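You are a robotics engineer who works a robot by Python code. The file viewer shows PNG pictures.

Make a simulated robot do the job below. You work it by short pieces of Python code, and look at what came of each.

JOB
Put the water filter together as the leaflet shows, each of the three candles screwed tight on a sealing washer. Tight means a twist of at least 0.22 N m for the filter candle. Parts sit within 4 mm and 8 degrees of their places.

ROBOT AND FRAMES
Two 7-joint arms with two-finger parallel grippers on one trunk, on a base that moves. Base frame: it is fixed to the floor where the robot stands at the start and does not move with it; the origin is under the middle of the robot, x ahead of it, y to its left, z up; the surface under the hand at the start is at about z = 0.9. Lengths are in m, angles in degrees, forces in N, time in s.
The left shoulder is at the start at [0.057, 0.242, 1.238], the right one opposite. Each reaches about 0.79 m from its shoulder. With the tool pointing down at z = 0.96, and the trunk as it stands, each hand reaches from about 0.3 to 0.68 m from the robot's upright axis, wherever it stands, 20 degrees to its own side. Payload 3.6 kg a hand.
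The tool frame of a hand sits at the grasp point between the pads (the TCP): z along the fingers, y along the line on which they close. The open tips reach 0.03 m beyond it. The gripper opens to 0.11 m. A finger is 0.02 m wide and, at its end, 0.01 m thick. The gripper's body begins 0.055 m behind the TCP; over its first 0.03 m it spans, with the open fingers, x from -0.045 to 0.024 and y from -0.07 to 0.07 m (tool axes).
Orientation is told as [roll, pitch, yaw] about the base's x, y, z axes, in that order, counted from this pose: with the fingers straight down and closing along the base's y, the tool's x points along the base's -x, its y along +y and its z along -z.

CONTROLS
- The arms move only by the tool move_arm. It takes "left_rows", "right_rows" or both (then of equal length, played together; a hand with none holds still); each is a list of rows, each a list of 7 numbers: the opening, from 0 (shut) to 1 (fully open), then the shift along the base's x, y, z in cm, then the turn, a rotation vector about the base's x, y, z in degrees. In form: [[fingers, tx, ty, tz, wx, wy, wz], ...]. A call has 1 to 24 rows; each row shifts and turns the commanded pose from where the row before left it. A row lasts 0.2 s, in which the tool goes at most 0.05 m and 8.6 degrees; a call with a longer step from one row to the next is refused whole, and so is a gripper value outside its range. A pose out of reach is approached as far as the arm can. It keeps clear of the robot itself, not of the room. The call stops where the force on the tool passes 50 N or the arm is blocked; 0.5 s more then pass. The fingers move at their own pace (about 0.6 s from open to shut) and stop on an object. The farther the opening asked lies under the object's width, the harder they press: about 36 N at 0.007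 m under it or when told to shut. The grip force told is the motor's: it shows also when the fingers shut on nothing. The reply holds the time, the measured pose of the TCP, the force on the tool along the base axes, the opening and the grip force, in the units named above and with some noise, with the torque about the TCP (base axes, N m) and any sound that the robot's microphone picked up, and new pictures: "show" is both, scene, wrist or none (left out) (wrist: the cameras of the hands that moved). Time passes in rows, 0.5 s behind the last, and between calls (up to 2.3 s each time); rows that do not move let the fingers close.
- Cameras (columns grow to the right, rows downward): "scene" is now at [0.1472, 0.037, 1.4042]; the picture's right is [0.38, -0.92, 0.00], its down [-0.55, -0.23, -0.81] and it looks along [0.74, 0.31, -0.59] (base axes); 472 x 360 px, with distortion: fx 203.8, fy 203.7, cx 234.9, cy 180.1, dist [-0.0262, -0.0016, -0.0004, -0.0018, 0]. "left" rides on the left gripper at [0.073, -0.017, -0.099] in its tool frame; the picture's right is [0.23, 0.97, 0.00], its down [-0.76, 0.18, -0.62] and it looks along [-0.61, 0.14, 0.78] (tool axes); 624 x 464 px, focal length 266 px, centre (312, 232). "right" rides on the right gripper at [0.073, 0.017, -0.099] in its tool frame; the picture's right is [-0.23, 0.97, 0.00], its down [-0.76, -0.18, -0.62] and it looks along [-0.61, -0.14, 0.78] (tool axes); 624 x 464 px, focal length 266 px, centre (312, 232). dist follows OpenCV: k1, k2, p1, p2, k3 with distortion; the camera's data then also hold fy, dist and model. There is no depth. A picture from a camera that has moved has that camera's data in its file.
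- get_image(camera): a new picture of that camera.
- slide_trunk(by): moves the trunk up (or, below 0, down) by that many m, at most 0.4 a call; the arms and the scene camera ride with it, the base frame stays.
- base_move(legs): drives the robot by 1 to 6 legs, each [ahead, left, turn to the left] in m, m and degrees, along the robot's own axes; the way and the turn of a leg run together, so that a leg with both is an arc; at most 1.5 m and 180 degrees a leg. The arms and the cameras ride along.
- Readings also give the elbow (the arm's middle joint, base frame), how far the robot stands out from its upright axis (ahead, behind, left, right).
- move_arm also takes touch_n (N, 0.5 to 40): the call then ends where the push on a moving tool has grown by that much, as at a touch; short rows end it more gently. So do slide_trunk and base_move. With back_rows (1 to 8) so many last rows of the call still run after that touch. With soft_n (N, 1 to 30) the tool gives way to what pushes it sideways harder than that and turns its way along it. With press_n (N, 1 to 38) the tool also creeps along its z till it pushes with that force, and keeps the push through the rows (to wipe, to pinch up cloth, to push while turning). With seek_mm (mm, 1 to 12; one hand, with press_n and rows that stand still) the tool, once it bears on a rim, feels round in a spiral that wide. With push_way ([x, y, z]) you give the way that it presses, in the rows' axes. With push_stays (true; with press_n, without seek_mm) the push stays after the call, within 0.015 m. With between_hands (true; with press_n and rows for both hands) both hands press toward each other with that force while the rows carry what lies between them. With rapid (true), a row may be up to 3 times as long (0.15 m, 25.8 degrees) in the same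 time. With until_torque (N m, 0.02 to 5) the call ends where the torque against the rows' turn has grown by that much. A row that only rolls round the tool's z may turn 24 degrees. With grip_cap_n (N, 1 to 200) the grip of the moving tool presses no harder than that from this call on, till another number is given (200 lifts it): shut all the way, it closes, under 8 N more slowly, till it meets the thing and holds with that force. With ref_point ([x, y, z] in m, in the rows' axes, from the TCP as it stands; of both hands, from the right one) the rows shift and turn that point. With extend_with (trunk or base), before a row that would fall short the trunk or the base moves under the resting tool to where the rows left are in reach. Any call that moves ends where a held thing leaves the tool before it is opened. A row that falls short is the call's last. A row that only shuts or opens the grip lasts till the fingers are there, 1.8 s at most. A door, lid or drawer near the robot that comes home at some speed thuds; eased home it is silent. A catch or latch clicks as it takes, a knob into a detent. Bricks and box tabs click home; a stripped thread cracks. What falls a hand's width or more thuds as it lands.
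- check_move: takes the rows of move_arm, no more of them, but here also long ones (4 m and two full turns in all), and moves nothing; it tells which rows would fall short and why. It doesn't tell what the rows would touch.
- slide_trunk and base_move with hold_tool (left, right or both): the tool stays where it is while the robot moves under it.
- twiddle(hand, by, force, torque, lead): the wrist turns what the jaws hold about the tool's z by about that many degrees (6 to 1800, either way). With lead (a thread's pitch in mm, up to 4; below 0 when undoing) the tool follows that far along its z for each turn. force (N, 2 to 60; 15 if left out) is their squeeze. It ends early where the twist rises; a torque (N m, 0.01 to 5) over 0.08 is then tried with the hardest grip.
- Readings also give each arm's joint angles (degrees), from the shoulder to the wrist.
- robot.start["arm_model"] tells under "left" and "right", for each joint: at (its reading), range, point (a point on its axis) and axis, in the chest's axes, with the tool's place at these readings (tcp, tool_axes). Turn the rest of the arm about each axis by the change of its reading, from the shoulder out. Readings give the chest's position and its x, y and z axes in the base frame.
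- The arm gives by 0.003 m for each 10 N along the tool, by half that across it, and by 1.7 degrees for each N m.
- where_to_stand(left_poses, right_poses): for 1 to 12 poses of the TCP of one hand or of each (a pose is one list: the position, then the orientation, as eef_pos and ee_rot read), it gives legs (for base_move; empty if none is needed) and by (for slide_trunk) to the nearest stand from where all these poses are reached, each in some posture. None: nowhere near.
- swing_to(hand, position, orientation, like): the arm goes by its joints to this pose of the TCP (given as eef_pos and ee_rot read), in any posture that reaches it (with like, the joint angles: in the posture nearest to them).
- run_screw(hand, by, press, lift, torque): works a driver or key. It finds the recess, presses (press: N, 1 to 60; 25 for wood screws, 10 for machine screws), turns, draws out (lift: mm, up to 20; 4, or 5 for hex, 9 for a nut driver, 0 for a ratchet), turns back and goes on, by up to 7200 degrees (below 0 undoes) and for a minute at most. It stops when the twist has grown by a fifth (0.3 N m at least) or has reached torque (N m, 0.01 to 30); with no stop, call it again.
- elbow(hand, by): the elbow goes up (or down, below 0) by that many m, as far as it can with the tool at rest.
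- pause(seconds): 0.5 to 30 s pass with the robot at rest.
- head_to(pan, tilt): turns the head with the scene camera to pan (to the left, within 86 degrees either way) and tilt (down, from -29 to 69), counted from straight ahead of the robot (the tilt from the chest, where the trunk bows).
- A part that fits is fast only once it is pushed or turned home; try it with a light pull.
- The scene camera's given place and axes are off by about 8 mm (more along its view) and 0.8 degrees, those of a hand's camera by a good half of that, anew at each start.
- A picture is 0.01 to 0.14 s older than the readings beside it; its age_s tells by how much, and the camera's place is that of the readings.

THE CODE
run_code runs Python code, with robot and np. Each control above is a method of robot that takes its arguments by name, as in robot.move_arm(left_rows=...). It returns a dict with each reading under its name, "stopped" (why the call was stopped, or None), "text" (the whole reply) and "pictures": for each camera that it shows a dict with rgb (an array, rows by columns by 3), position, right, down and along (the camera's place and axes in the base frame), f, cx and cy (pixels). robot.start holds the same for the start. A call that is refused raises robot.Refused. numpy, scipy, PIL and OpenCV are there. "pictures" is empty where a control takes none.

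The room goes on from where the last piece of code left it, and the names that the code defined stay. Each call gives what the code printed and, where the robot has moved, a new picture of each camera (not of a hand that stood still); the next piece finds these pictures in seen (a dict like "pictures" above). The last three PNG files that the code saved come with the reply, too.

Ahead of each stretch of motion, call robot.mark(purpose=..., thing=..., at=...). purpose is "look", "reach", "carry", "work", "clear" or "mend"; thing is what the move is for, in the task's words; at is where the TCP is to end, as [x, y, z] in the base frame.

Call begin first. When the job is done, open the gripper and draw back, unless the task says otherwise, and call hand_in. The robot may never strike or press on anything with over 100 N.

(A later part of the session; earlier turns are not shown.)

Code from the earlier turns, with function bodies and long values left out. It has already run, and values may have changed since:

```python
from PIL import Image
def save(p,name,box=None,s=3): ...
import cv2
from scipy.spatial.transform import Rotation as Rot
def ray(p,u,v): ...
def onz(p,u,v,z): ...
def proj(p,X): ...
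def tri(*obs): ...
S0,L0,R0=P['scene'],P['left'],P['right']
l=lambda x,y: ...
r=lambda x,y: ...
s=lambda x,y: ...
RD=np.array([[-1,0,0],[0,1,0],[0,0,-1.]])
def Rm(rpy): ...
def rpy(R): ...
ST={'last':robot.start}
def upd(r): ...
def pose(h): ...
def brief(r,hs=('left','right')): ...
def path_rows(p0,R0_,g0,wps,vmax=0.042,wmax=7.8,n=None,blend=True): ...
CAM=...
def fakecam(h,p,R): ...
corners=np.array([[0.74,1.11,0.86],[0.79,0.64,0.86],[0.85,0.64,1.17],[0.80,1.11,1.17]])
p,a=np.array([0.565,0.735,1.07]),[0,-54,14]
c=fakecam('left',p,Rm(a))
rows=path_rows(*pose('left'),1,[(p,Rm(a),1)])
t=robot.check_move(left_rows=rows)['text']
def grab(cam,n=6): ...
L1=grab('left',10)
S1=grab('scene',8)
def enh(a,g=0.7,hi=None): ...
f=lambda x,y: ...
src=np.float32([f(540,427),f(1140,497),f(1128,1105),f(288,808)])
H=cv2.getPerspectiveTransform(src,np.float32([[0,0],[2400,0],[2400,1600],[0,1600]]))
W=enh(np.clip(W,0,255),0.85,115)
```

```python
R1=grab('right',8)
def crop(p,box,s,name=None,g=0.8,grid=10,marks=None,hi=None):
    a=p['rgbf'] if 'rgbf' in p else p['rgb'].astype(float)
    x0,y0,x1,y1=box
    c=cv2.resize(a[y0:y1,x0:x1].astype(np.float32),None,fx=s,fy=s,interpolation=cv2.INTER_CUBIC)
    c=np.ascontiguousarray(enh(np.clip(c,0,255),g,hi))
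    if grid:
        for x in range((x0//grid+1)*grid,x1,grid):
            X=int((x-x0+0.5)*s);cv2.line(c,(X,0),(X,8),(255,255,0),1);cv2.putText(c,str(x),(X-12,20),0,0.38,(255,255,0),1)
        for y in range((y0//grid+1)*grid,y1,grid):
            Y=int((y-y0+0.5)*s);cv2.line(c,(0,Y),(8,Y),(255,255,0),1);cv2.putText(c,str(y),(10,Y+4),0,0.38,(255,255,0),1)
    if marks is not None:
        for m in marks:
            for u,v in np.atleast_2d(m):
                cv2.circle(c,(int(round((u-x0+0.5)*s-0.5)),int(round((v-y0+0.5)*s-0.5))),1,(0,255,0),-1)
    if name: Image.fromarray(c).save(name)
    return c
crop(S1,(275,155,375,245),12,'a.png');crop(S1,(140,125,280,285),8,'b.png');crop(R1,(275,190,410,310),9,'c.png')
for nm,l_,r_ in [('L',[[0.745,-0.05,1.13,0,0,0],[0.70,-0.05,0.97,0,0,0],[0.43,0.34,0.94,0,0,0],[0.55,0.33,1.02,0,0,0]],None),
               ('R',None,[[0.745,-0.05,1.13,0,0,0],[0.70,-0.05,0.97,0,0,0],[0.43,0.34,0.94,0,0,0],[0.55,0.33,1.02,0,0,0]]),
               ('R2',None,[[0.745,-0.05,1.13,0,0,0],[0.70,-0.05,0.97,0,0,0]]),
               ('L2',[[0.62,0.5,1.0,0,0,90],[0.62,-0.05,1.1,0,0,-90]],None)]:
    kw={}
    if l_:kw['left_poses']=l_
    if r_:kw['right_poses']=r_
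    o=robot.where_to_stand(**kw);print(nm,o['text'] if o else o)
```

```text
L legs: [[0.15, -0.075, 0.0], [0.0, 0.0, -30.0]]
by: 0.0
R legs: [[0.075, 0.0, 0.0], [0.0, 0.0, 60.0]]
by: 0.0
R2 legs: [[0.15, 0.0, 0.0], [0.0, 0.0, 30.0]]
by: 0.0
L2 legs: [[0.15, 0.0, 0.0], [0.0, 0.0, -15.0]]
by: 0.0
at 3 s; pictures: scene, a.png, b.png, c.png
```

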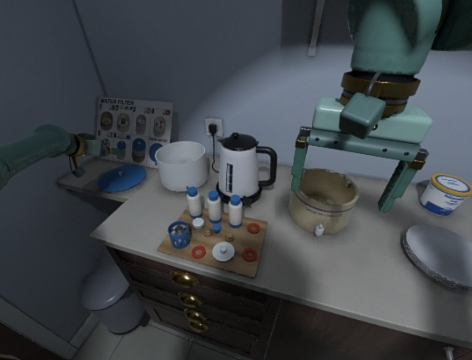

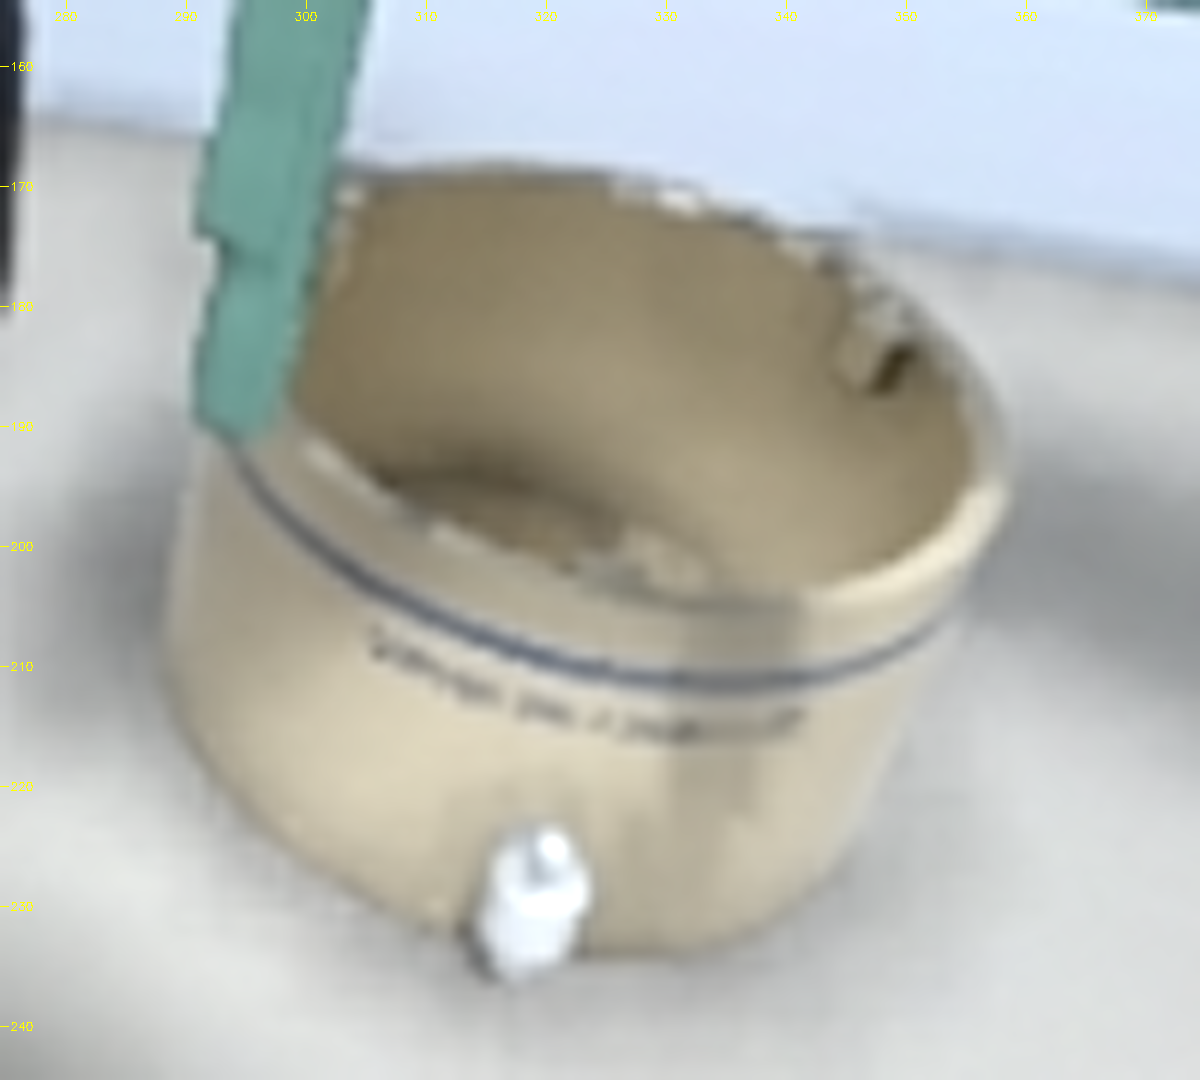

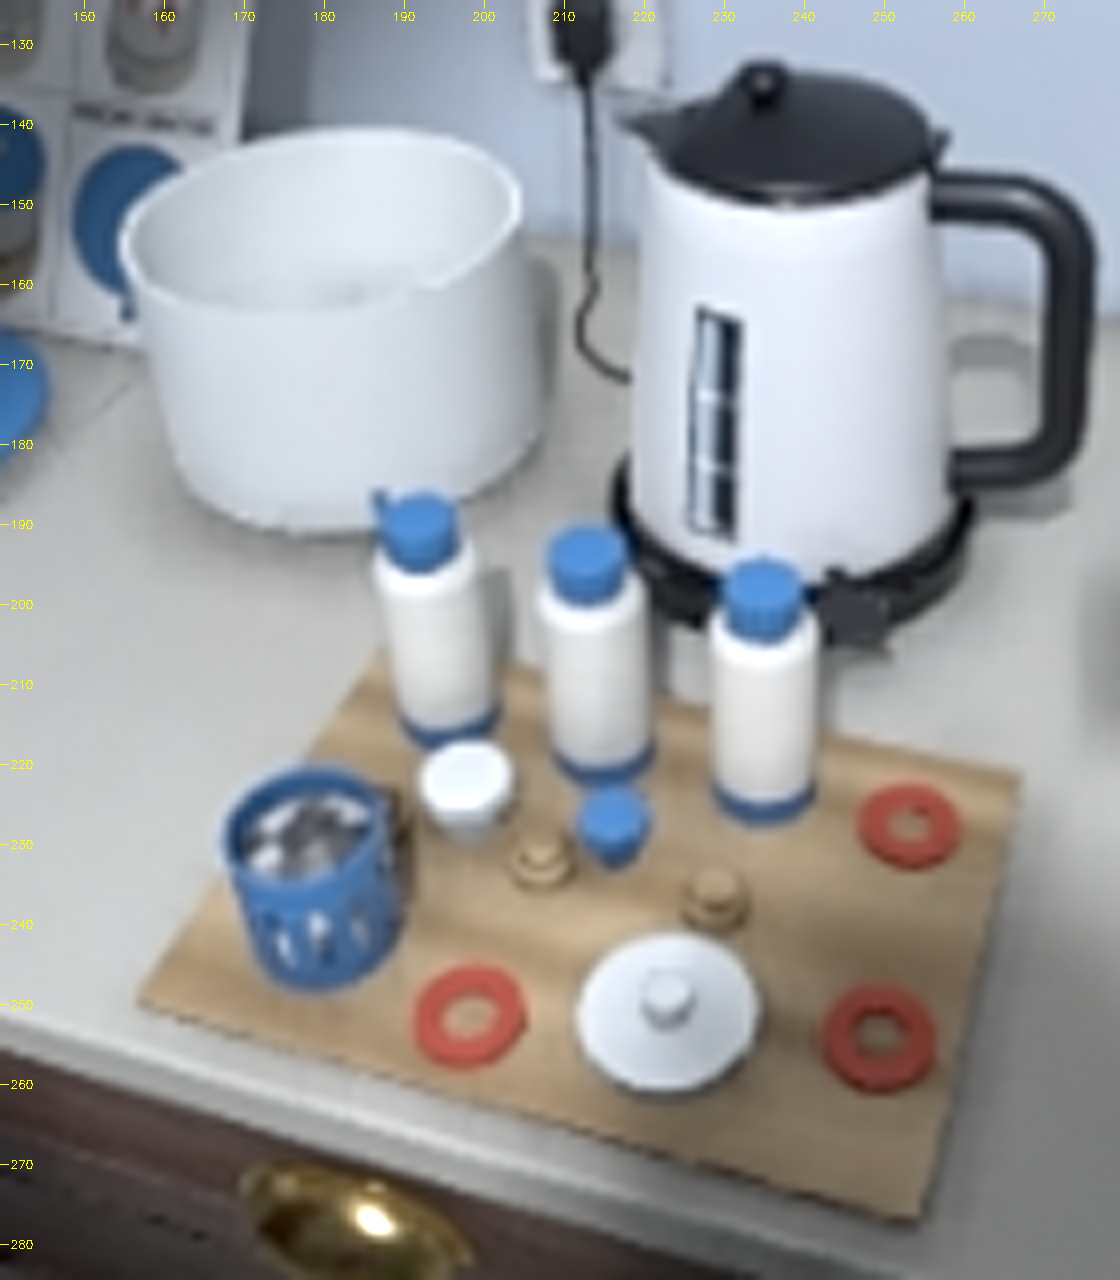

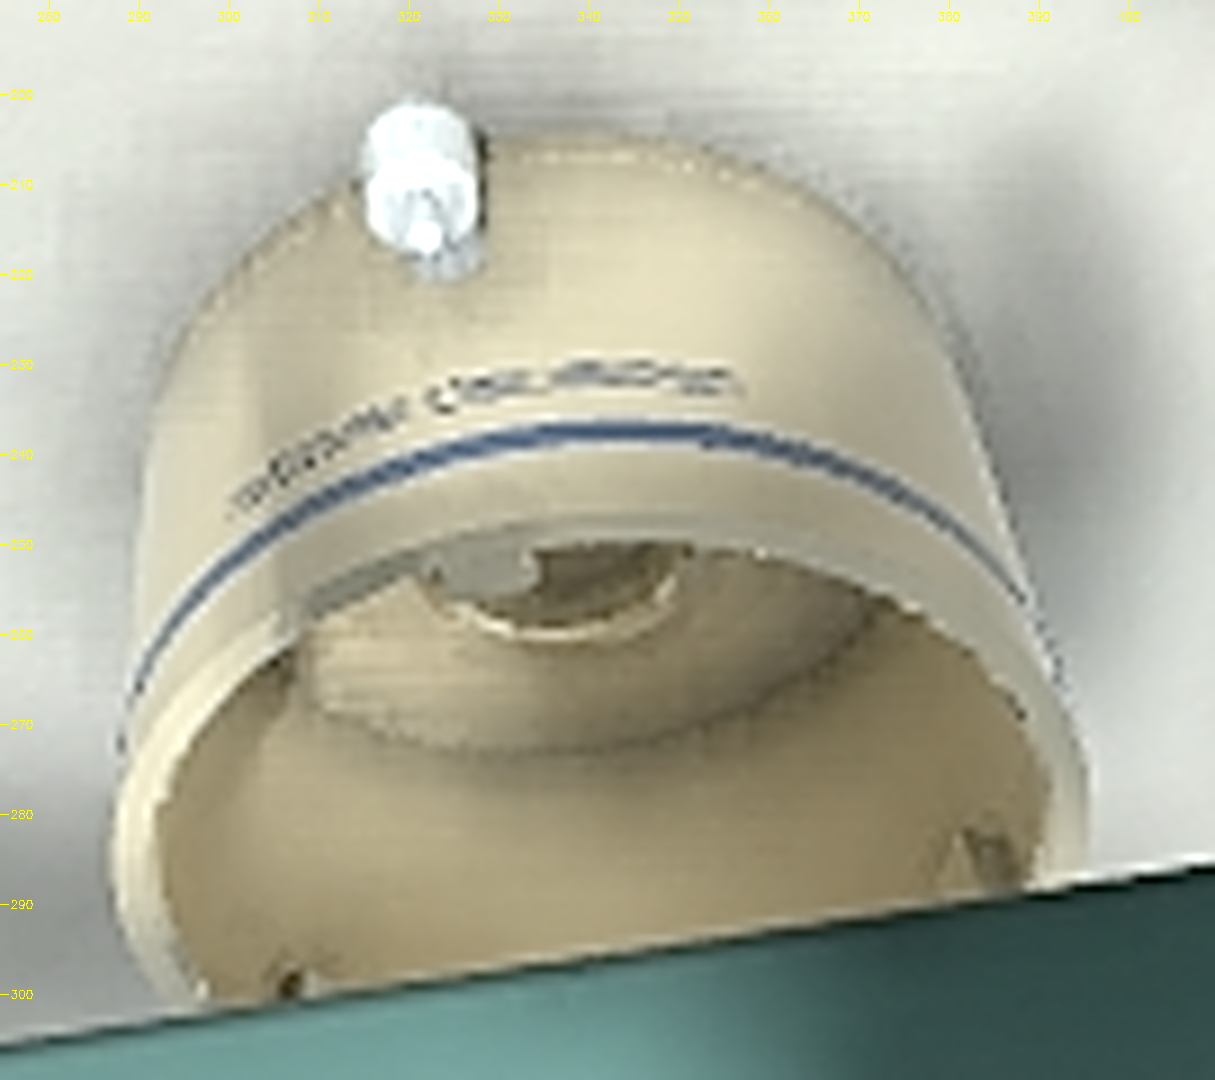

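```python
crop(L0,(125,65,345,245),6,'a.png');crop(R1,(380,0,624,200),6,'b.png')
crop(R1,(0,0,624,230),2.4,'c.png',g=0.5,grid=50)
```

```text
at 3 s; pictures: a.png, b.png, c.png
```

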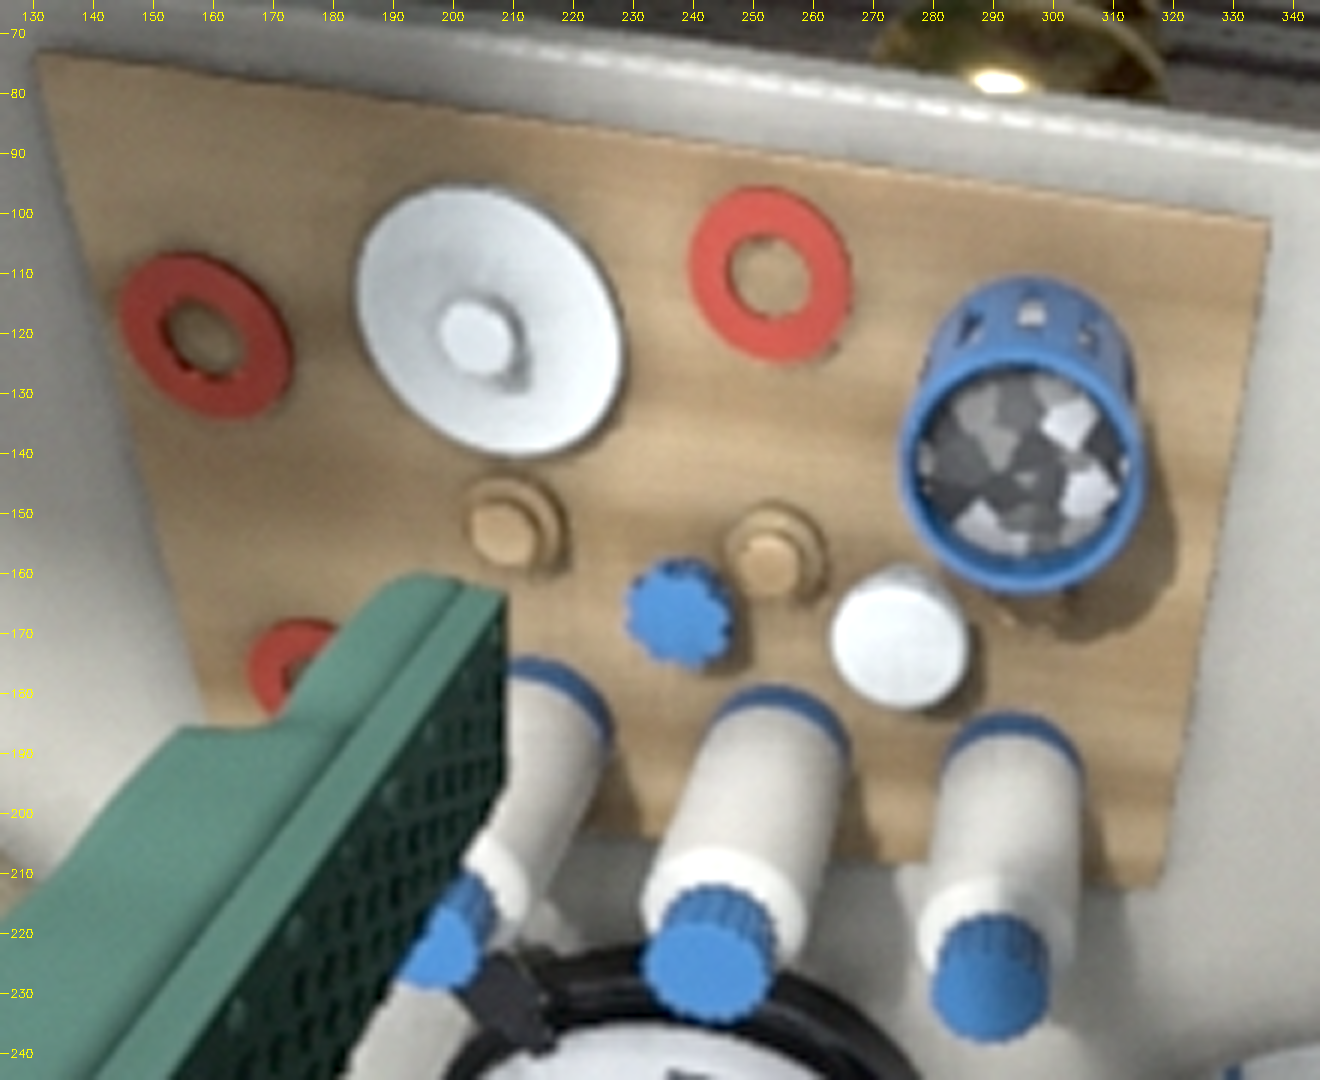

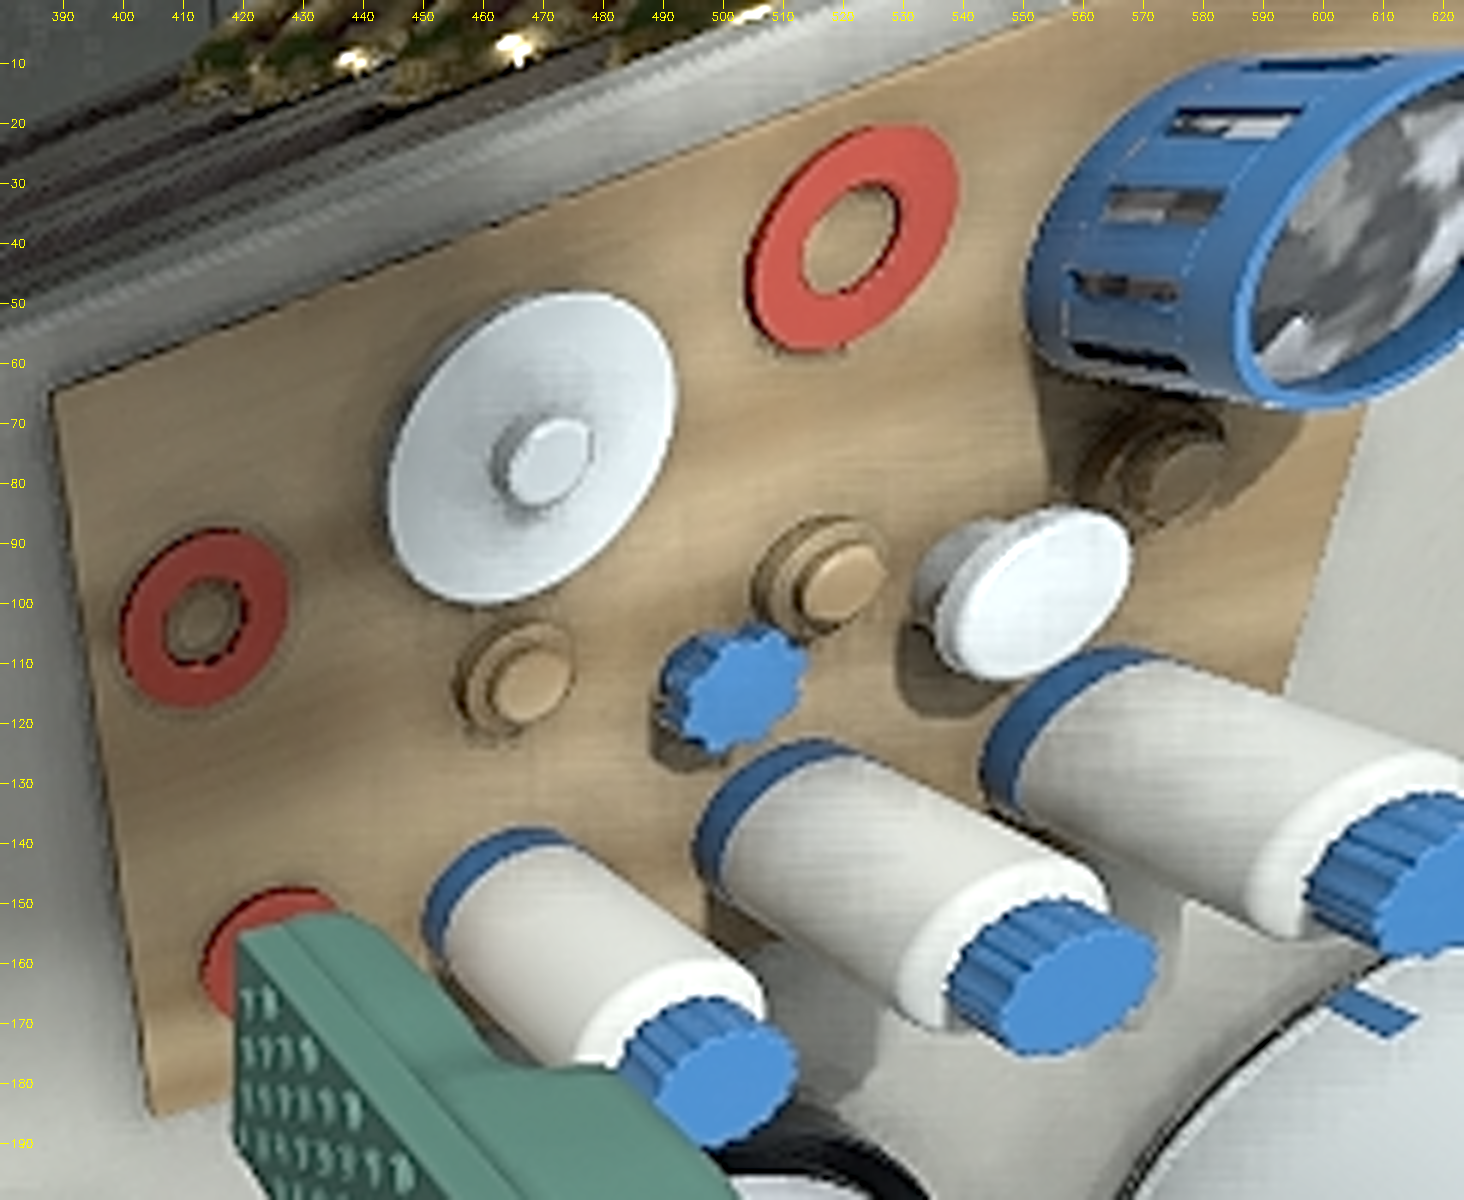

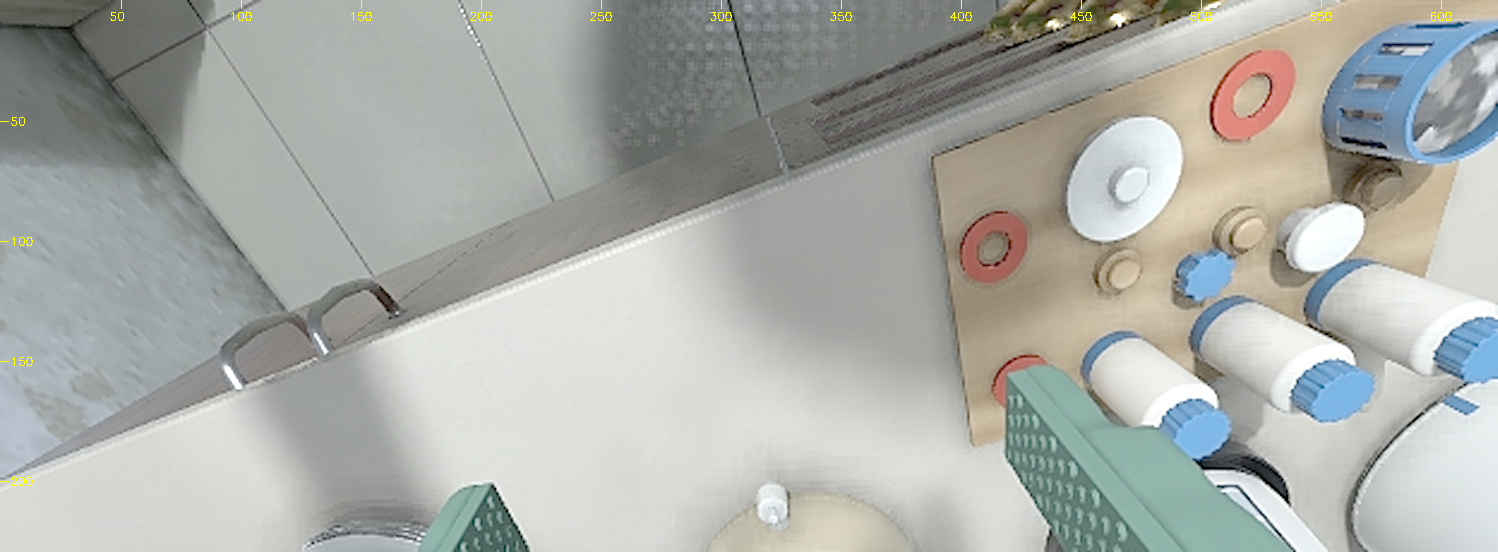

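```python
from scipy.optimize import least_squares
from scipy import ndimage as ndi
PICS={};OBS=[];V={};PRI={}
def addpic(n,p,cam,r=None):
    p=dict(p);p['cam']=cam;PICS[n]=p
    if r is not None and cam!='scene':
        p['tp']=np.array(r[cam+'_eef_pos']);p['tR']=Rm(r[cam+'_ee_rot'])
    for k in range(6):
        V.setdefault(f'{n}.j{k}',0.);PRI[f'{n}.j{k}']=(0,0.0004 if k<3 else 0.0012)
for c,sp,sr in(('left',0.003,0.006),('right',0.003,0.006),('scene',0.006,0.01)):
    for k in range(6):
        V[f'{c}.{k}']=0.;PRI[f'{c}.{k}']=(0,sp if k<3 else sr)
def cpic(n,v=None):
    v=v or V
    p=PICS[n] if isinstance(n,str) else n
    c=p['cam'];d=np.array([v[f'{c}.{k}']+(v.get(f'{n}.j{k}',0) if isinstance(n,str) else 0) for k in range(6)])
    A=np.stack([p['right'],p['down'],p['along']],1);U,_,Vt=np.linalg.svd(A);A=U@Vt
    q=dict(p);q['position']=p['position']+A@d[:3];B=A@Rot.from_rotvec(d[3:]).as_matrix()
    q['right'],q['down'],q['along']=B.T
    return q
def val(e,v):
    if isinstance(e,str): return v[e]
    if isinstance(e,tuple): return sum(val(x,v) for x in e)
    return e
def cc(box,s): return lambda pts:np.array([[box[0]+(x+0.5)/s-0.5,box[1]+(y+0.5)/s-0.5] for x,y in pts])
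def obs_c(n,spec,pts,sig=0.5): OBS.append(('c',n,spec,np.array(pts,float),sig))
def obs_p(n,spec,pt,sig=0.5): OBS.append(('p',n,spec,np.array(pt,float).reshape(-1,2),sig))
def obs_t(n,spec,pt,sig=0.5): OBS.append(('t',n,spec,np.array(pt,float).reshape(-1,2),sig))
TH=np.linspace(0,2*np.pi,73)
def circ(x,y,z,r,th=TH): return np.stack([x+r*np.cos(th),y+r*np.sin(th),z+0*th],1)
def res1(o,v,cp):
    k,n,spec,pts,sig=o;p=cp[n];a=[val(e,v) for e in spec]
    if k=='p': return (proj(p,np.array(a))[0]-pts[0])
    if k=='t': return (proj(p,p['tp']+p['tR']@np.array(a))[0]-pts[0])
    q=proj(p,circ(*a));A=q[:-1];D=q[1:]-A
    t=np.clip(((pts[:,None]-A)*D).sum(2)/(D*D).sum(1),0,1);E=pts[:,None]-A-t[...,None]*D
    i=(E**2).sum(2).argmin(1);j=np.arange(len(pts));Dn=D[i]/np.linalg.norm(D[i],axis=1)[:,None]
    return E[j,i,0]*Dn[:,1]-E[j,i,1]*Dn[:,0]
def names(e):
    if isinstance(e,str): return [e]
    if isinstance(e,tuple): return [y for x in e for y in names(x)]
    return []
def solve(verbose=True,free=None,obs=None):
    from scipy.sparse import lil_matrix
    obs=obs or OBS
    deps=[names(tuple(o[2]))+[f"{PICS[o[1]]['cam']}.{k}" for k in range(6)]+[f'{o[1]}.j{k}' for k in range(6)] for o in obs]
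    ks=sorted({x for d in deps for x in d})
    if free is not None: ks=[k for k in ks if free(k)]
    idx={k:i for i,k in enumerate(ks)};pk=[k for k in ks if k in PRI];used={o[1] for o in obs}
    def F(x):
        v=dict(V);v.update(zip(ks,x));cp={n:cpic(n,v) for n in used}
        return np.concatenate([res1(o,v,cp)/o[4] for o in obs]+[np.array([(v[k]-PRI[k][0])/PRI[k][1] for k in pk])])
    cp={n:cpic(n) for n in used};ls=[len(res1(o,V,cp)) for o in obs]
    Sp=lil_matrix((sum(ls)+len(pk),len(ks)),dtype=int);i=0
    for d,l_ in zip(deps,ls):
        for k in d:
            if k in idx: Sp[i:i+l_,idx[k]]=1
        i+=l_
    for k in pk: Sp[i,idx[k]]=1;i+=1
    from scipy.optimize._numdiff import approx_derivative,group_columns
    Sp=Sp.tocsr();gr=group_columns(Sp)
    J=lambda x:approx_derivative(F,x,method='2-point',abs_step=1e-6,sparsity=(Sp,gr)).toarray()
    so=least_squares(F,np.array([V[k] for k in ks]),jac=J,x_scale=0.001,loss='soft_l1',f_scale=2,max_nfev=30)
    V.update(zip(ks,map(float,so.x)));sd=np.sqrt(np.diag(np.linalg.pinv(so.jac.T@so.jac)));ST['sd']=dict(zip(ks,sd))
    cp={n:cpic(n) for n in used}
    if verbose:
        print('cost',round(so.cost,1),'n',len(so.fun))
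        for o in obs:
            e=res1(o,V,cp);rm=np.sqrt((e**2).mean())
            if rm>1.8*o[4]: print('  big',o[1],o[2],np.round(e,1))
def show(*pre):
    for p_ in pre: print(', '.join(f"{k}={V[k]:.4f}({ST['sd'].get(k,0)*1000:.1f})" for k in V if k.startswith(p_) and '.j' not in k))
addpic('L0',L0,'left',robot.start);addpic('R1',R1,'right',ST['last']);addpic('S1',S1,'scene');addpic('L1',L1,'left',ST['last'])
a=cc((125,65),6);b=cc((380,0),6);s=cc((140,125),8);s2=cc((275,155),12);b2=cc((275,190),9)
V.update(zb=0.908,zt=0.9,w_h=0.003,w_ro=0.021,w_ri=0.01,w1_x=.4685,w1_y=.129,w2_x=.421,w2_y=.266,w3_x=.555,w3_y=.14,
  d_x=.447,d_y=.2,d_z=.915,d_r=.033,d_zk=.925,k_x=.51,k_y=.252,k_z=.926,n_x=.5,n_y=.311,n_z=.934,n_r=.017,
  c1_x=.56,c1_y=.21,c2_x=.554,c2_y=.281,c3_x=.547,c3_y=.35,c_z=1.017,c_r=.02,c_rk=.014,b_x=.43,b_y=.335,b_z=.96,b_r=.027,
  p1_x=.499,p1_y=.205,p2_x=.49,p2_y=.274,p_z=.921,q1_x=.414,q1_y=.096,q2_x=.385,q2_y=.385,q3_x=.6,q3_y=.11,
  lt_x=.70,lt_y=-.05,lt_z=1.0,lt_ro=.09,lt_ri=.083,tap_x=.59,tap_y=-.04,tap_z=.95)
W=lambda i,r:(f'w{i}_x',f'w{i}_y',('zb','w_h'),r)
PRI['w_h']=(0.003,0.001)
obs_c('L0',W(1,'w_ro'),a([(120,318),(135,275),(185,256),(250,282),(291,350),(275,400),(225,418),(155,385)]))
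obs_c('L0',W(2,'w_ro'),a([(688,265),(705,213),(765,187),(825,215),(852,282),(835,340),(778,363),(715,332)]))
obs_c('R1',W(1,'w_ro'),b([(123,630),(150,565),(222,530),(270,550),(288,600),(262,668),(190,706),(140,685)]))
obs_c('R1',W(2,'w_ro'),b([(752,280),(785,195),(850,138),(905,124),(958,180),(925,270),(860,333),(805,350)]))
obs_c('R1',W(1,'w_ri'),b([(163,628),(210,578),(248,607),(200,666)]));obs_c('R1',W(2,'w_ri'),b([(802,260),(868,183),(901,215),(835,296)]))
obs_c('L0',W(2,'w_ri'),a([(727,270),(765,233),(810,280),(772,318)]))
obs_c('R1',W(3,'w_ro'),b([(204,970),(235,915),(295,890),(215,1005)]));obs_c('L0',W(3,'w_ro'),a([(248,668),(262,635),(300,621),(265,708)]))
for i,pt in((1,(880,1037)),(2,(469,1015)),(3,(910,825))): obs_p('S1',W(i,0)[:3],s([pt]))
D=('d_x','d_y','d_z','d_r')
obs_c('L0',D,a([(356,298),(385,218),(465,186),(570,228),(623,345),(592,425),(515,455),(410,410)]))
obs_c('R1',D,b([(389,490),(420,395),(500,315),(578,291),(650,320),(676,395),(640,500),(560,580),(480,604),(412,570)]))
obs_c('S1',D,s([(578,1012),(600,960),(672,934),(740,965),(759,1010),(735,1065),(665,1090),(600,1065)]))
def P3(n,z=None): return (n+'_x',n+'_y',z or n+'_z')
for spec,pa,pb,ps in[(P3('d','d_zk'),(477,337),(550,462),(668,993)),(P3('k'),(678,618),(738,688),(613,815)),(P3('n'),(900,645),(1036,595),(467,778)),
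  (P3('c2','c_z'),(706,970),(1068,990),(585,550)),(P3('c1','c_z'),None,(724,1088),(762,582)),(P3('c3','c_z'),(990,992),None,(418,518)),
  (P3('p1','p_z'),(502,532),(532,683),(715,885)),(P3('p2','p_z'),(768,563),(842,583),(541,851)),
  (P3('q1','zb'),(37,54),(52,396),(920,1219)),(P3('q2','zb'),(1271,222),None,(138,1000)),(P3('q3','zb'),None,(152,1117),(1021,773))]:
    if pa: obs_p('L0',spec,a([pa]))
    if pb: obs_p('R1',spec,b([pb]))
    if ps: obs_p('S1',spec,s([ps]))
obs_c('L0',('n_x','n_y','n_z','n_r'),a([(832,640),(968,648),(905,709),(852,690),(950,690)]))
obs_c('L0',('c3_x','c3_y','c_z','c_rk'),a([(932,990),(1048,992),(990,1042)]));obs_c('L0',('c2_x','c2_y','c_z','c_rk'),a([(644,965),(712,1021),(770,975)]))
B=('b_x','b_y','b_z','b_r')
obs_c('L0',B,a([(899,465),(930,385),(1020,345),(1110,385),(1146,470),(1110,555),(1022,591),(935,552)]))
obs_c('S1',B,s([(223,840),(255,790),(322,766),(392,815),(365,860),(290,885)]))
obs_c('R1',B,b([(1232,330),(1260,235),(1340,130),(1420,68),(1262,395),(1320,409),(1400,385)]))
obs_c('L0',('b_x','b_y','zb','b_r'),a([(945,315),(985,285),(1030,276),(1080,290),(1120,335)]))
obs_c('R1',('b_x','b_y','zb','b_r'),b([(1026,290),(1050,210),(1120,120),(1045,355)]))
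obs_c('L0',('c2_x','c2_y','zb','c_r'),a([(725,700),(775,686),(825,705),(849,745)]));obs_c('L0',('c3_x','c3_y','zb','c_r'),a([(955,738),(1012,713),(1068,738)]))
obs_c('R1',('c1_x','c1_y','zb','c_r'),b([(424,920),(455,860),(530,828)]));obs_c('R1',('c2_x','c2_y','zb','c_r'),b([(696,850),(735,775),(815,739)]));obs_c('R1',('c3_x','c3_y','zb','c_r'),b([(981,765),(1030,685),(1120,647)]))
LT=('lt_x','lt_y','lt_z')
obs_c('R1',LT+('lt_ro',),b2([(112,860),(125,770),(200,680),(300,600),(420,545),(600,512),(750,525),(900,575),(1000,650),(1075,750),(1090,820),(130,940),(175,1010)]),0.8)
obs_c('R1',LT+('lt_ri',),b2([(157,850),(175,775),(230,700),(300,635),(600,541),(700,545),(800,565),(900,605),(1000,690),(1052,800),(1035,880),(200,970)]),0.7)
obs_c('R1',('lt_x','lt_y','zt','lt_ro'),b2([(160,400),(230,280),(330,195),(570,130),(700,145),(820,200),(920,295)]),0.8)
obs_c('S1',LT+('lt_ro',),s2([(380,168),(500,163),(620,175),(760,210),(880,275),(970,365),(1008,465),(990,535),(920,585),(830,607),(700,612),(580,588),(450,548),(330,480)]),0.8)
obs_c('S1',('lt_x','lt_y','zt','lt_ro'),s2([(165,680),(200,770),(290,855),(420,930),(620,958),(730,945),(820,885)]),0.8)
obs_p('R1',P3('tap'),b2([(426,237)]));obs_p('S1',P3('tap'),s2([(552,845)]))
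solve();show('left','right','scene','z','w','d_','k_','n_','c','b_','p','lt','tap')
for n in('L0','R1'):
    p=cpic(n);print(n,proj(p,[p['tp']+p['tR']@np.array([x,y,0.03]) for y in(-.055,.055) for x in(.01,-.01)]))
c1=crop(L1,(140,150,260,270),6,g=0.5);c2=crop(L0,(370,190,490,310),6,g=0.5);c3=crop(R1,(150,180,270,300),6,g=0.5);c4=crop(R1,(390,130,510,250),6,g=0.5)
c1=crop(L0,(140,150,260,270),6,g=0.5)
Image.fromarray(np.vstack([np.hstack([c1,c2]),np.hstack([c3,c4])])).save('a.png')
```

```text
cost 46.3 n 293
left.0=-0.0002(2.9), left.1=-0.0003(2.4), left.2=-0.0027(2.6), left.3=0.0035(4.2), left.4=-0.0005(4.1), left.5=0.0007(3.7)
right.0=0.0009(2.7), right.1=-0.0005(2.4), right.2=0.0042(2.7), right.3=0.0015(3.6), right.4=-0.0006(3.9), right.5=-0.0001(3.7)
scene.0=-0.0008(3.5), scene.1=-0.0038(3.9), scene.2=-0.0037(3.6), scene.3=0.0015(5.9), scene.4=-0.0000(5.3), scene.5=0.0051(4.1)
zb=0.9110(6.8), zt=0.8977(9.8)
w_h=0.0028(0.6), w_ro=0.0199(0.3), w_ri=0.0100(0.2), w1_x=0.4680(3.6), w1_y=0.1290(2.4), w2_x=0.4214(3.2), w2_y=0.2652(2.8), w3_x=0.5621(4.6), w3_y=0.1492(2.5)
d_x=0.4470(3.4), d_y=0.2000(2.4), d_z=0.9188(6.7), d_r=0.0313(0.5), d_zk=0.9287(6.6)
k_x=0.5087(4.1), k_y=0.2512(2.8), k_z=0.9293(6.7)
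n_x=0.5002(4.0), n_y=0.3106(3.2), n_z=0.9353(6.6), n_r=0.0186(0.5)
c1_x=0.5620(4.5), c1_y=0.2114(2.6), c2_x=0.5548(4.5), c2_y=0.2799(3.0), c3_x=0.5473(4.5), c3_y=0.3491(3.6), c_z=1.0181(5.4), c_r=0.0215(0.6), c_rk=0.0151(0.4)
b_x=0.4344(3.3), b_y=0.3334(3.3), b_z=0.9690(6.0), b_r=0.0279(0.4)
p1_x=0.4974(3.9), p1_y=0.2041(2.5), p2_x=0.4901(3.9), p2_y=0.2727(2.9), p_z=0.9245(6.7)
lt_x=0.7223(9.3), lt_y=-0.0309(3.8), lt_z=1.0227(7.4), lt_ro=0.0972(2.2), lt_ri=0.0897(2.1)
tap_x=0.6012(8.1), tap_y=-0.0391(3.9), tap_z=0.9643(10.1)
L0 [[218.3487 156.6461]
 [217.9042 190.3603]
 [417.0548 198.7823]
 [401.906  226.243 ]]
R1 [[210.1549 198.815 ]
 [225.7609 227.237 ]
 [418.848  154.6244]
 [418.2742 190.0425]]
at 3 s; pictures: a.png
```

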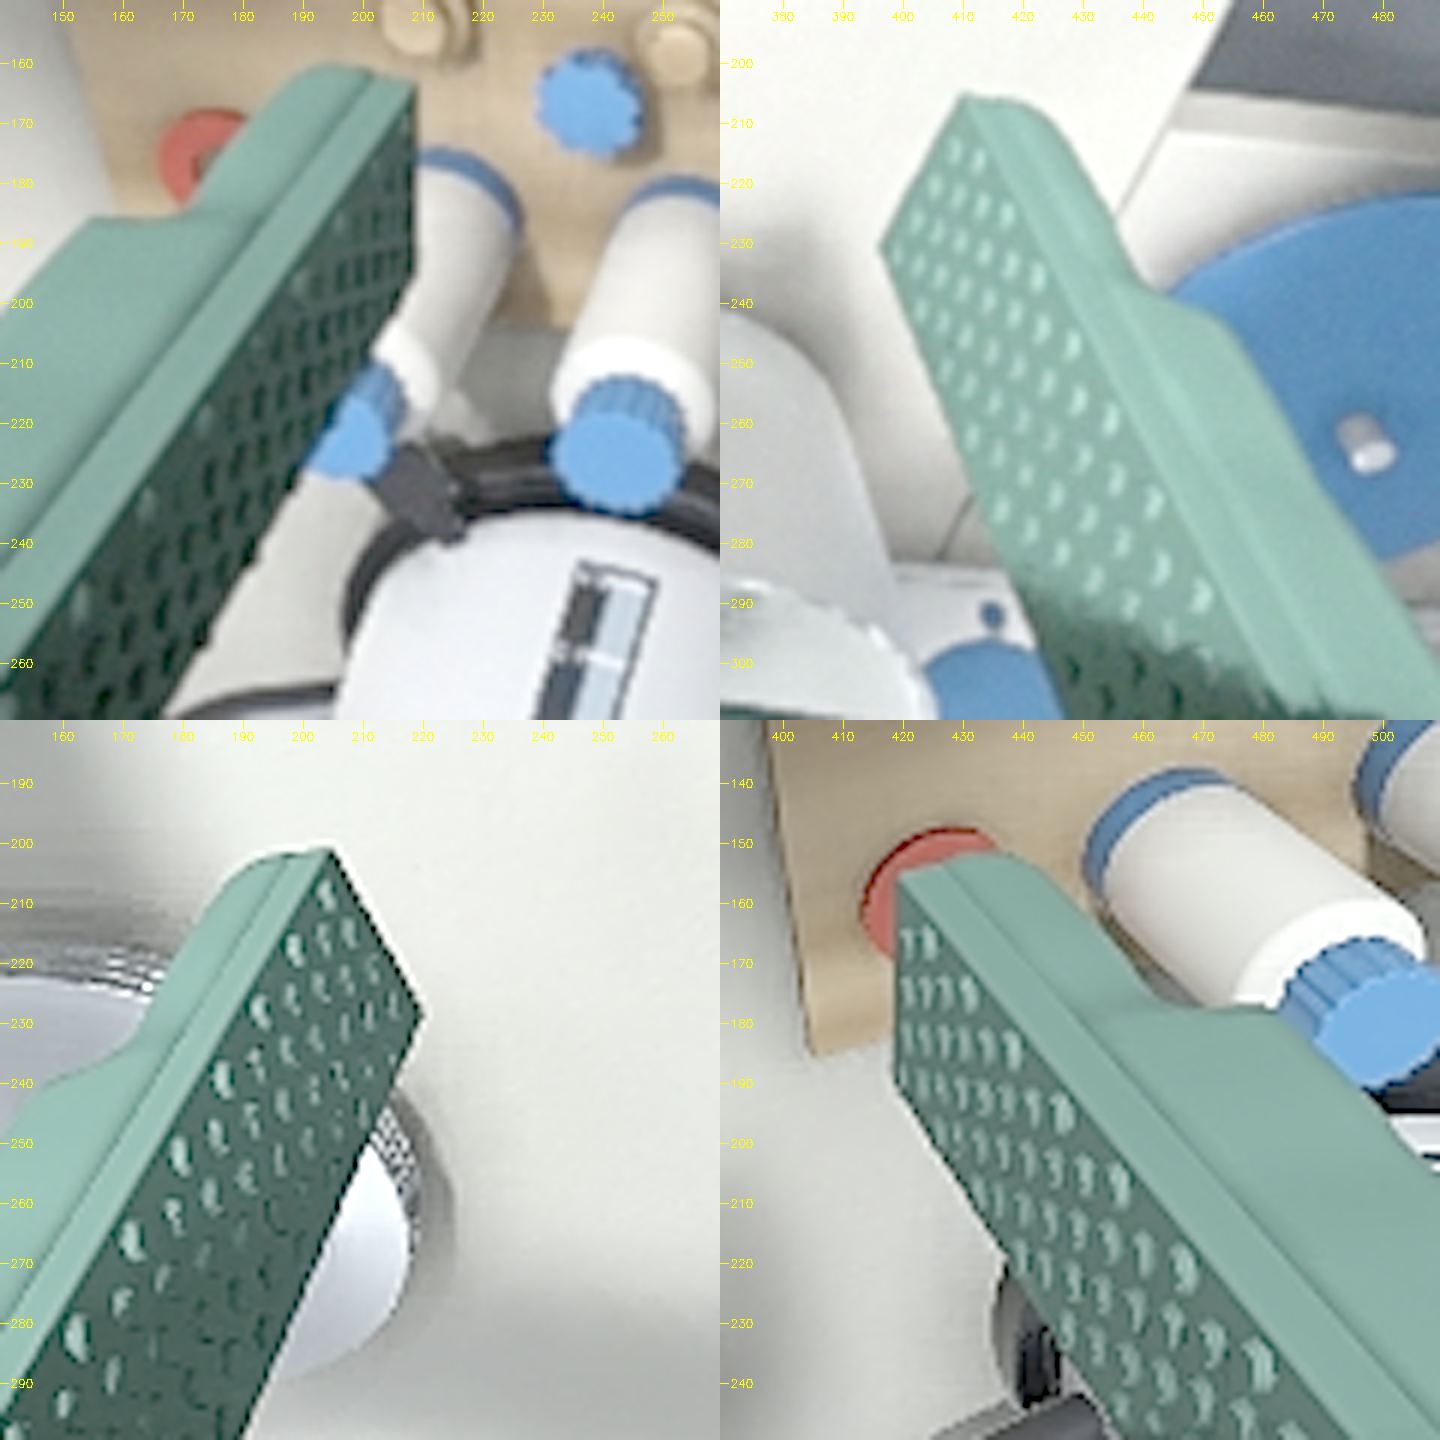

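```python
V.update(fxp=0.0095,fxm=-0.0095,fz=0.03,fyp=0.055,fym=-0.055)
PRI.update(fxp=(0.0092,0.0004),fxm=(-0.0092,0.0004),fz=(0.03,0.0007),fyp=(0.055,0.0004),fym=(-0.055,0.0004))
for n,pts in(('L0',[(208.7,163.3),(208.8,194.8),(410.3,205),(396,230.7)]),('R1',[(204.7,200.8),(220,228.7),(419,155.3),(418.7,189.3)])):
    for spec,pt in zip([('fxp','fym','fz'),('fxm','fym','fz'),('fxp','fyp','fz'),('fxm','fyp','fz')],pts): obs_t(n,spec,pt,0.5)
# upper tank
V.update(ut_x=0.71,ut_y=0.52,ut_z=1.02,ut_r=0.088,ut_zb=0.905,m_x=.63,m_y=.46,m_z=.92,li_x=.65,li_y=.81,li_zk=.89,li_z=.87,li_r=.09)
U=('ut_x','ut_y')
obs_c('S1',U+('ut_z','ut_r'),s([(120,245),(140,200),(220,152),(300,130),(380,126),(470,148),(522,205),(495,252),(420,290),(300,313),(200,310),(140,282)]),0.7)
obs_c('S1',U+('ut_zb','ut_r'),s([(182,480),(225,515),(300,535),(480,490),(535,440)]),0.8)
l4=cc((100,50),4)
obs_c('L0',U+('ut_zb','ut_r'),l4([(835,850),(870,800),(930,768),(1010,753),(1080,768),(1130,810)]),0.8)
obs_c('L0',U+('ut_z','ut_r'),l4([(880,990),(950,955),(1040,942),(1130,960),(1200,1005)]),0.8)
obs_c('L1',U+('ut_z','ut_r'),[f(1268,778),f(1300,805),f(1400,848),f(1550,885),f(1320,775),f(1400,785),f(1550,818)],0.8)
obs_c('R1',U+('ut_zb','ut_r'),b([(1130,1190),(1200,1095),(1300,1015),(1380,965)]),0.8)
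obs_p('L0',P3('m'),l4([(923,785)]),0.7);obs_p('R1',P3('m'),b([(1375,1014)]),0.7)
obs_p('L0',P3('li','li_zk'),(478.3,265.3));obs_p('L1',P3('li','li_zk'),f(646,1055),1)
solve();show('left','right','scene','f','z','w','d_','k_','n_','c','b_','p','lt','tap','ut','m_','li')
Sc=cpic('S1');Rc=cpic('R1');Lc=cpic('L0')
for u,v in[(5,198),(200,121),(330,72),(450,26)]: print('edge',onz(Rc,u,v,V['zt']))
for u,v in[(40,40),(250,75),(493,110)]: print('edgeL',onz(Lc,u,v,V['zt']))
print('knob',tri((Lc,295,62),(Sc,185,277)))
print('kettle top',tri((Sc,235,135),(Sc,235,135.1),(cpic('L0'),235,300)) if 0 else onz(Sc,238,190,V['zt']))
print('wall',onz(Sc,280,166,V['zt']),onz(Sc,370,177,V['zt']))
```

```text
cost 80.2 n 367
  big L1 ('ut_x', 'ut_y', 'ut_z', 'ut_r') [ 0.4 -2.4 -3.9  1.1 -0.3 -1.8 -1.6]
left.0=0.0034(0.7), left.1=-0.0043(0.8), left.2=-0.0026(0.9), left.3=-0.0025(2.8), left.4=0.0028(2.7), left.5=0.0026(2.0)
right.0=0.0019(0.6), right.1=-0.0002(0.8), right.2=0.0071(1.0), right.3=0.0069(2.9), right.4=0.0026(2.4), right.5=-0.0004(1.9)
scene.0=-0.0034(2.6), scene.1=-0.0028(2.8), scene.2=-0.0028(1.5), scene.3=0.0002(4.2), scene.4=-0.0006(3.9), scene.5=0.0069(3.1)
fxp=0.0095(0.3), fxm=-0.0093(0.3), fz=0.0292(0.8), fyp=0.0553(0.4), fym=-0.0553(0.4)
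zb=0.9055(1.9), zt=0.8904(6.9)
w_h=0.0024(0.7), w_ro=0.0201(0.1), w_ri=0.0101(0.2), w1_x=0.4687(1.2), w1_y=0.1324(0.6), w2_x=0.4217(1.1), w2_y=0.2699(0.7), w3_x=0.5637(1.5), w3_y=0.1529(0.8)
d_x=0.4476(1.1), d_y=0.2040(0.7), d_z=0.9130(1.9), d_r=0.0316(0.2), d_zk=0.9229(2.0)
k_x=0.5097(1.4), k_y=0.2556(0.9), k_z=0.9238(2.2)
n_x=0.5012(1.3), n_y=0.3156(0.8), n_z=0.9300(2.0), n_r=0.0188(0.5)
c1_x=0.5634(1.4), c1_y=0.2151(0.8), c2_x=0.5562(1.3), c2_y=0.2843(0.8), c3_x=0.5487(1.4), c3_y=0.3543(0.9), c_z=1.0135(1.6), c_r=0.0217(0.5), c_rk=0.0152(0.4)
b_x=0.4347(1.0), b_y=0.3385(0.7), b_z=0.9640(1.7), b_r=0.0282(0.2)
p1_x=0.4983(1.3), p1_y=0.2081(0.8), p2_x=0.4910(1.3), p2_y=0.2774(0.9), p_z=0.9189(2.0)
lt_x=0.7252(6.4), lt_y=-0.0286(1.1), lt_z=1.0170(5.3), lt_ro=0.0978(1.6), lt_ri=0.0901(1.5)
tap_x=0.6037(6.1), tap_y=-0.0371(1.5), tap_z=0.9577(8.1)
ut_x=0.7213(1.6), ut_y=0.5134(1.1), ut_z=1.0306(1.1), ut_r=0.0960(0.7), ut_zb=0.9031(1.9)
m_x=0.6447(2.6), m_y=0.4507(2.4), m_z=0.9191(3.3)
li_x=0.6201(3.6), li_y=0.7737(2.4), li_zk=0.9282(2.9), li_z=0.8700(0.0), li_r=0.0900(0.0)
edge [ 0.469  -0.6364  0.8904]
edge [ 0.4233 -0.1985  0.8904]
edge [0.4035 0.0185 0.8904]
edge [0.3875 0.1842 0.8904]
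edgeL [ 0.4021 -0.0173  0.8904]
edgeL [0.3793 0.2587 0.8904]
edgeL [0.3414 0.6279 0.8904]
knob (array([0.3692, 0.3101, 0.814 ]), [0.0126, 0.0126])
kettle top [0.7409 0.2758 0.8904]
wall [0.9843 0.1568 0.8904] [ 1.0449 -0.2362  0.8904]
at 3 s; pictures: none, as the robot has not moved
```

```python
robot.mark(purpose='look',thing='room between base and counter',at=list(pose('left')[0]))
r_=upd(robot.head_to(pan=0,tilt=66));S2=grab('scene',4);print(S2['position'],S2['along'])
crop(S2,(0,0,472,360),3,'a.png',g=0.5,grid=40)
```

```text
[0.1213 0.0005 1.3659] [ 0.4078  0.0005 -0.9131]
at 4 s; pictures: scene, a.png
```

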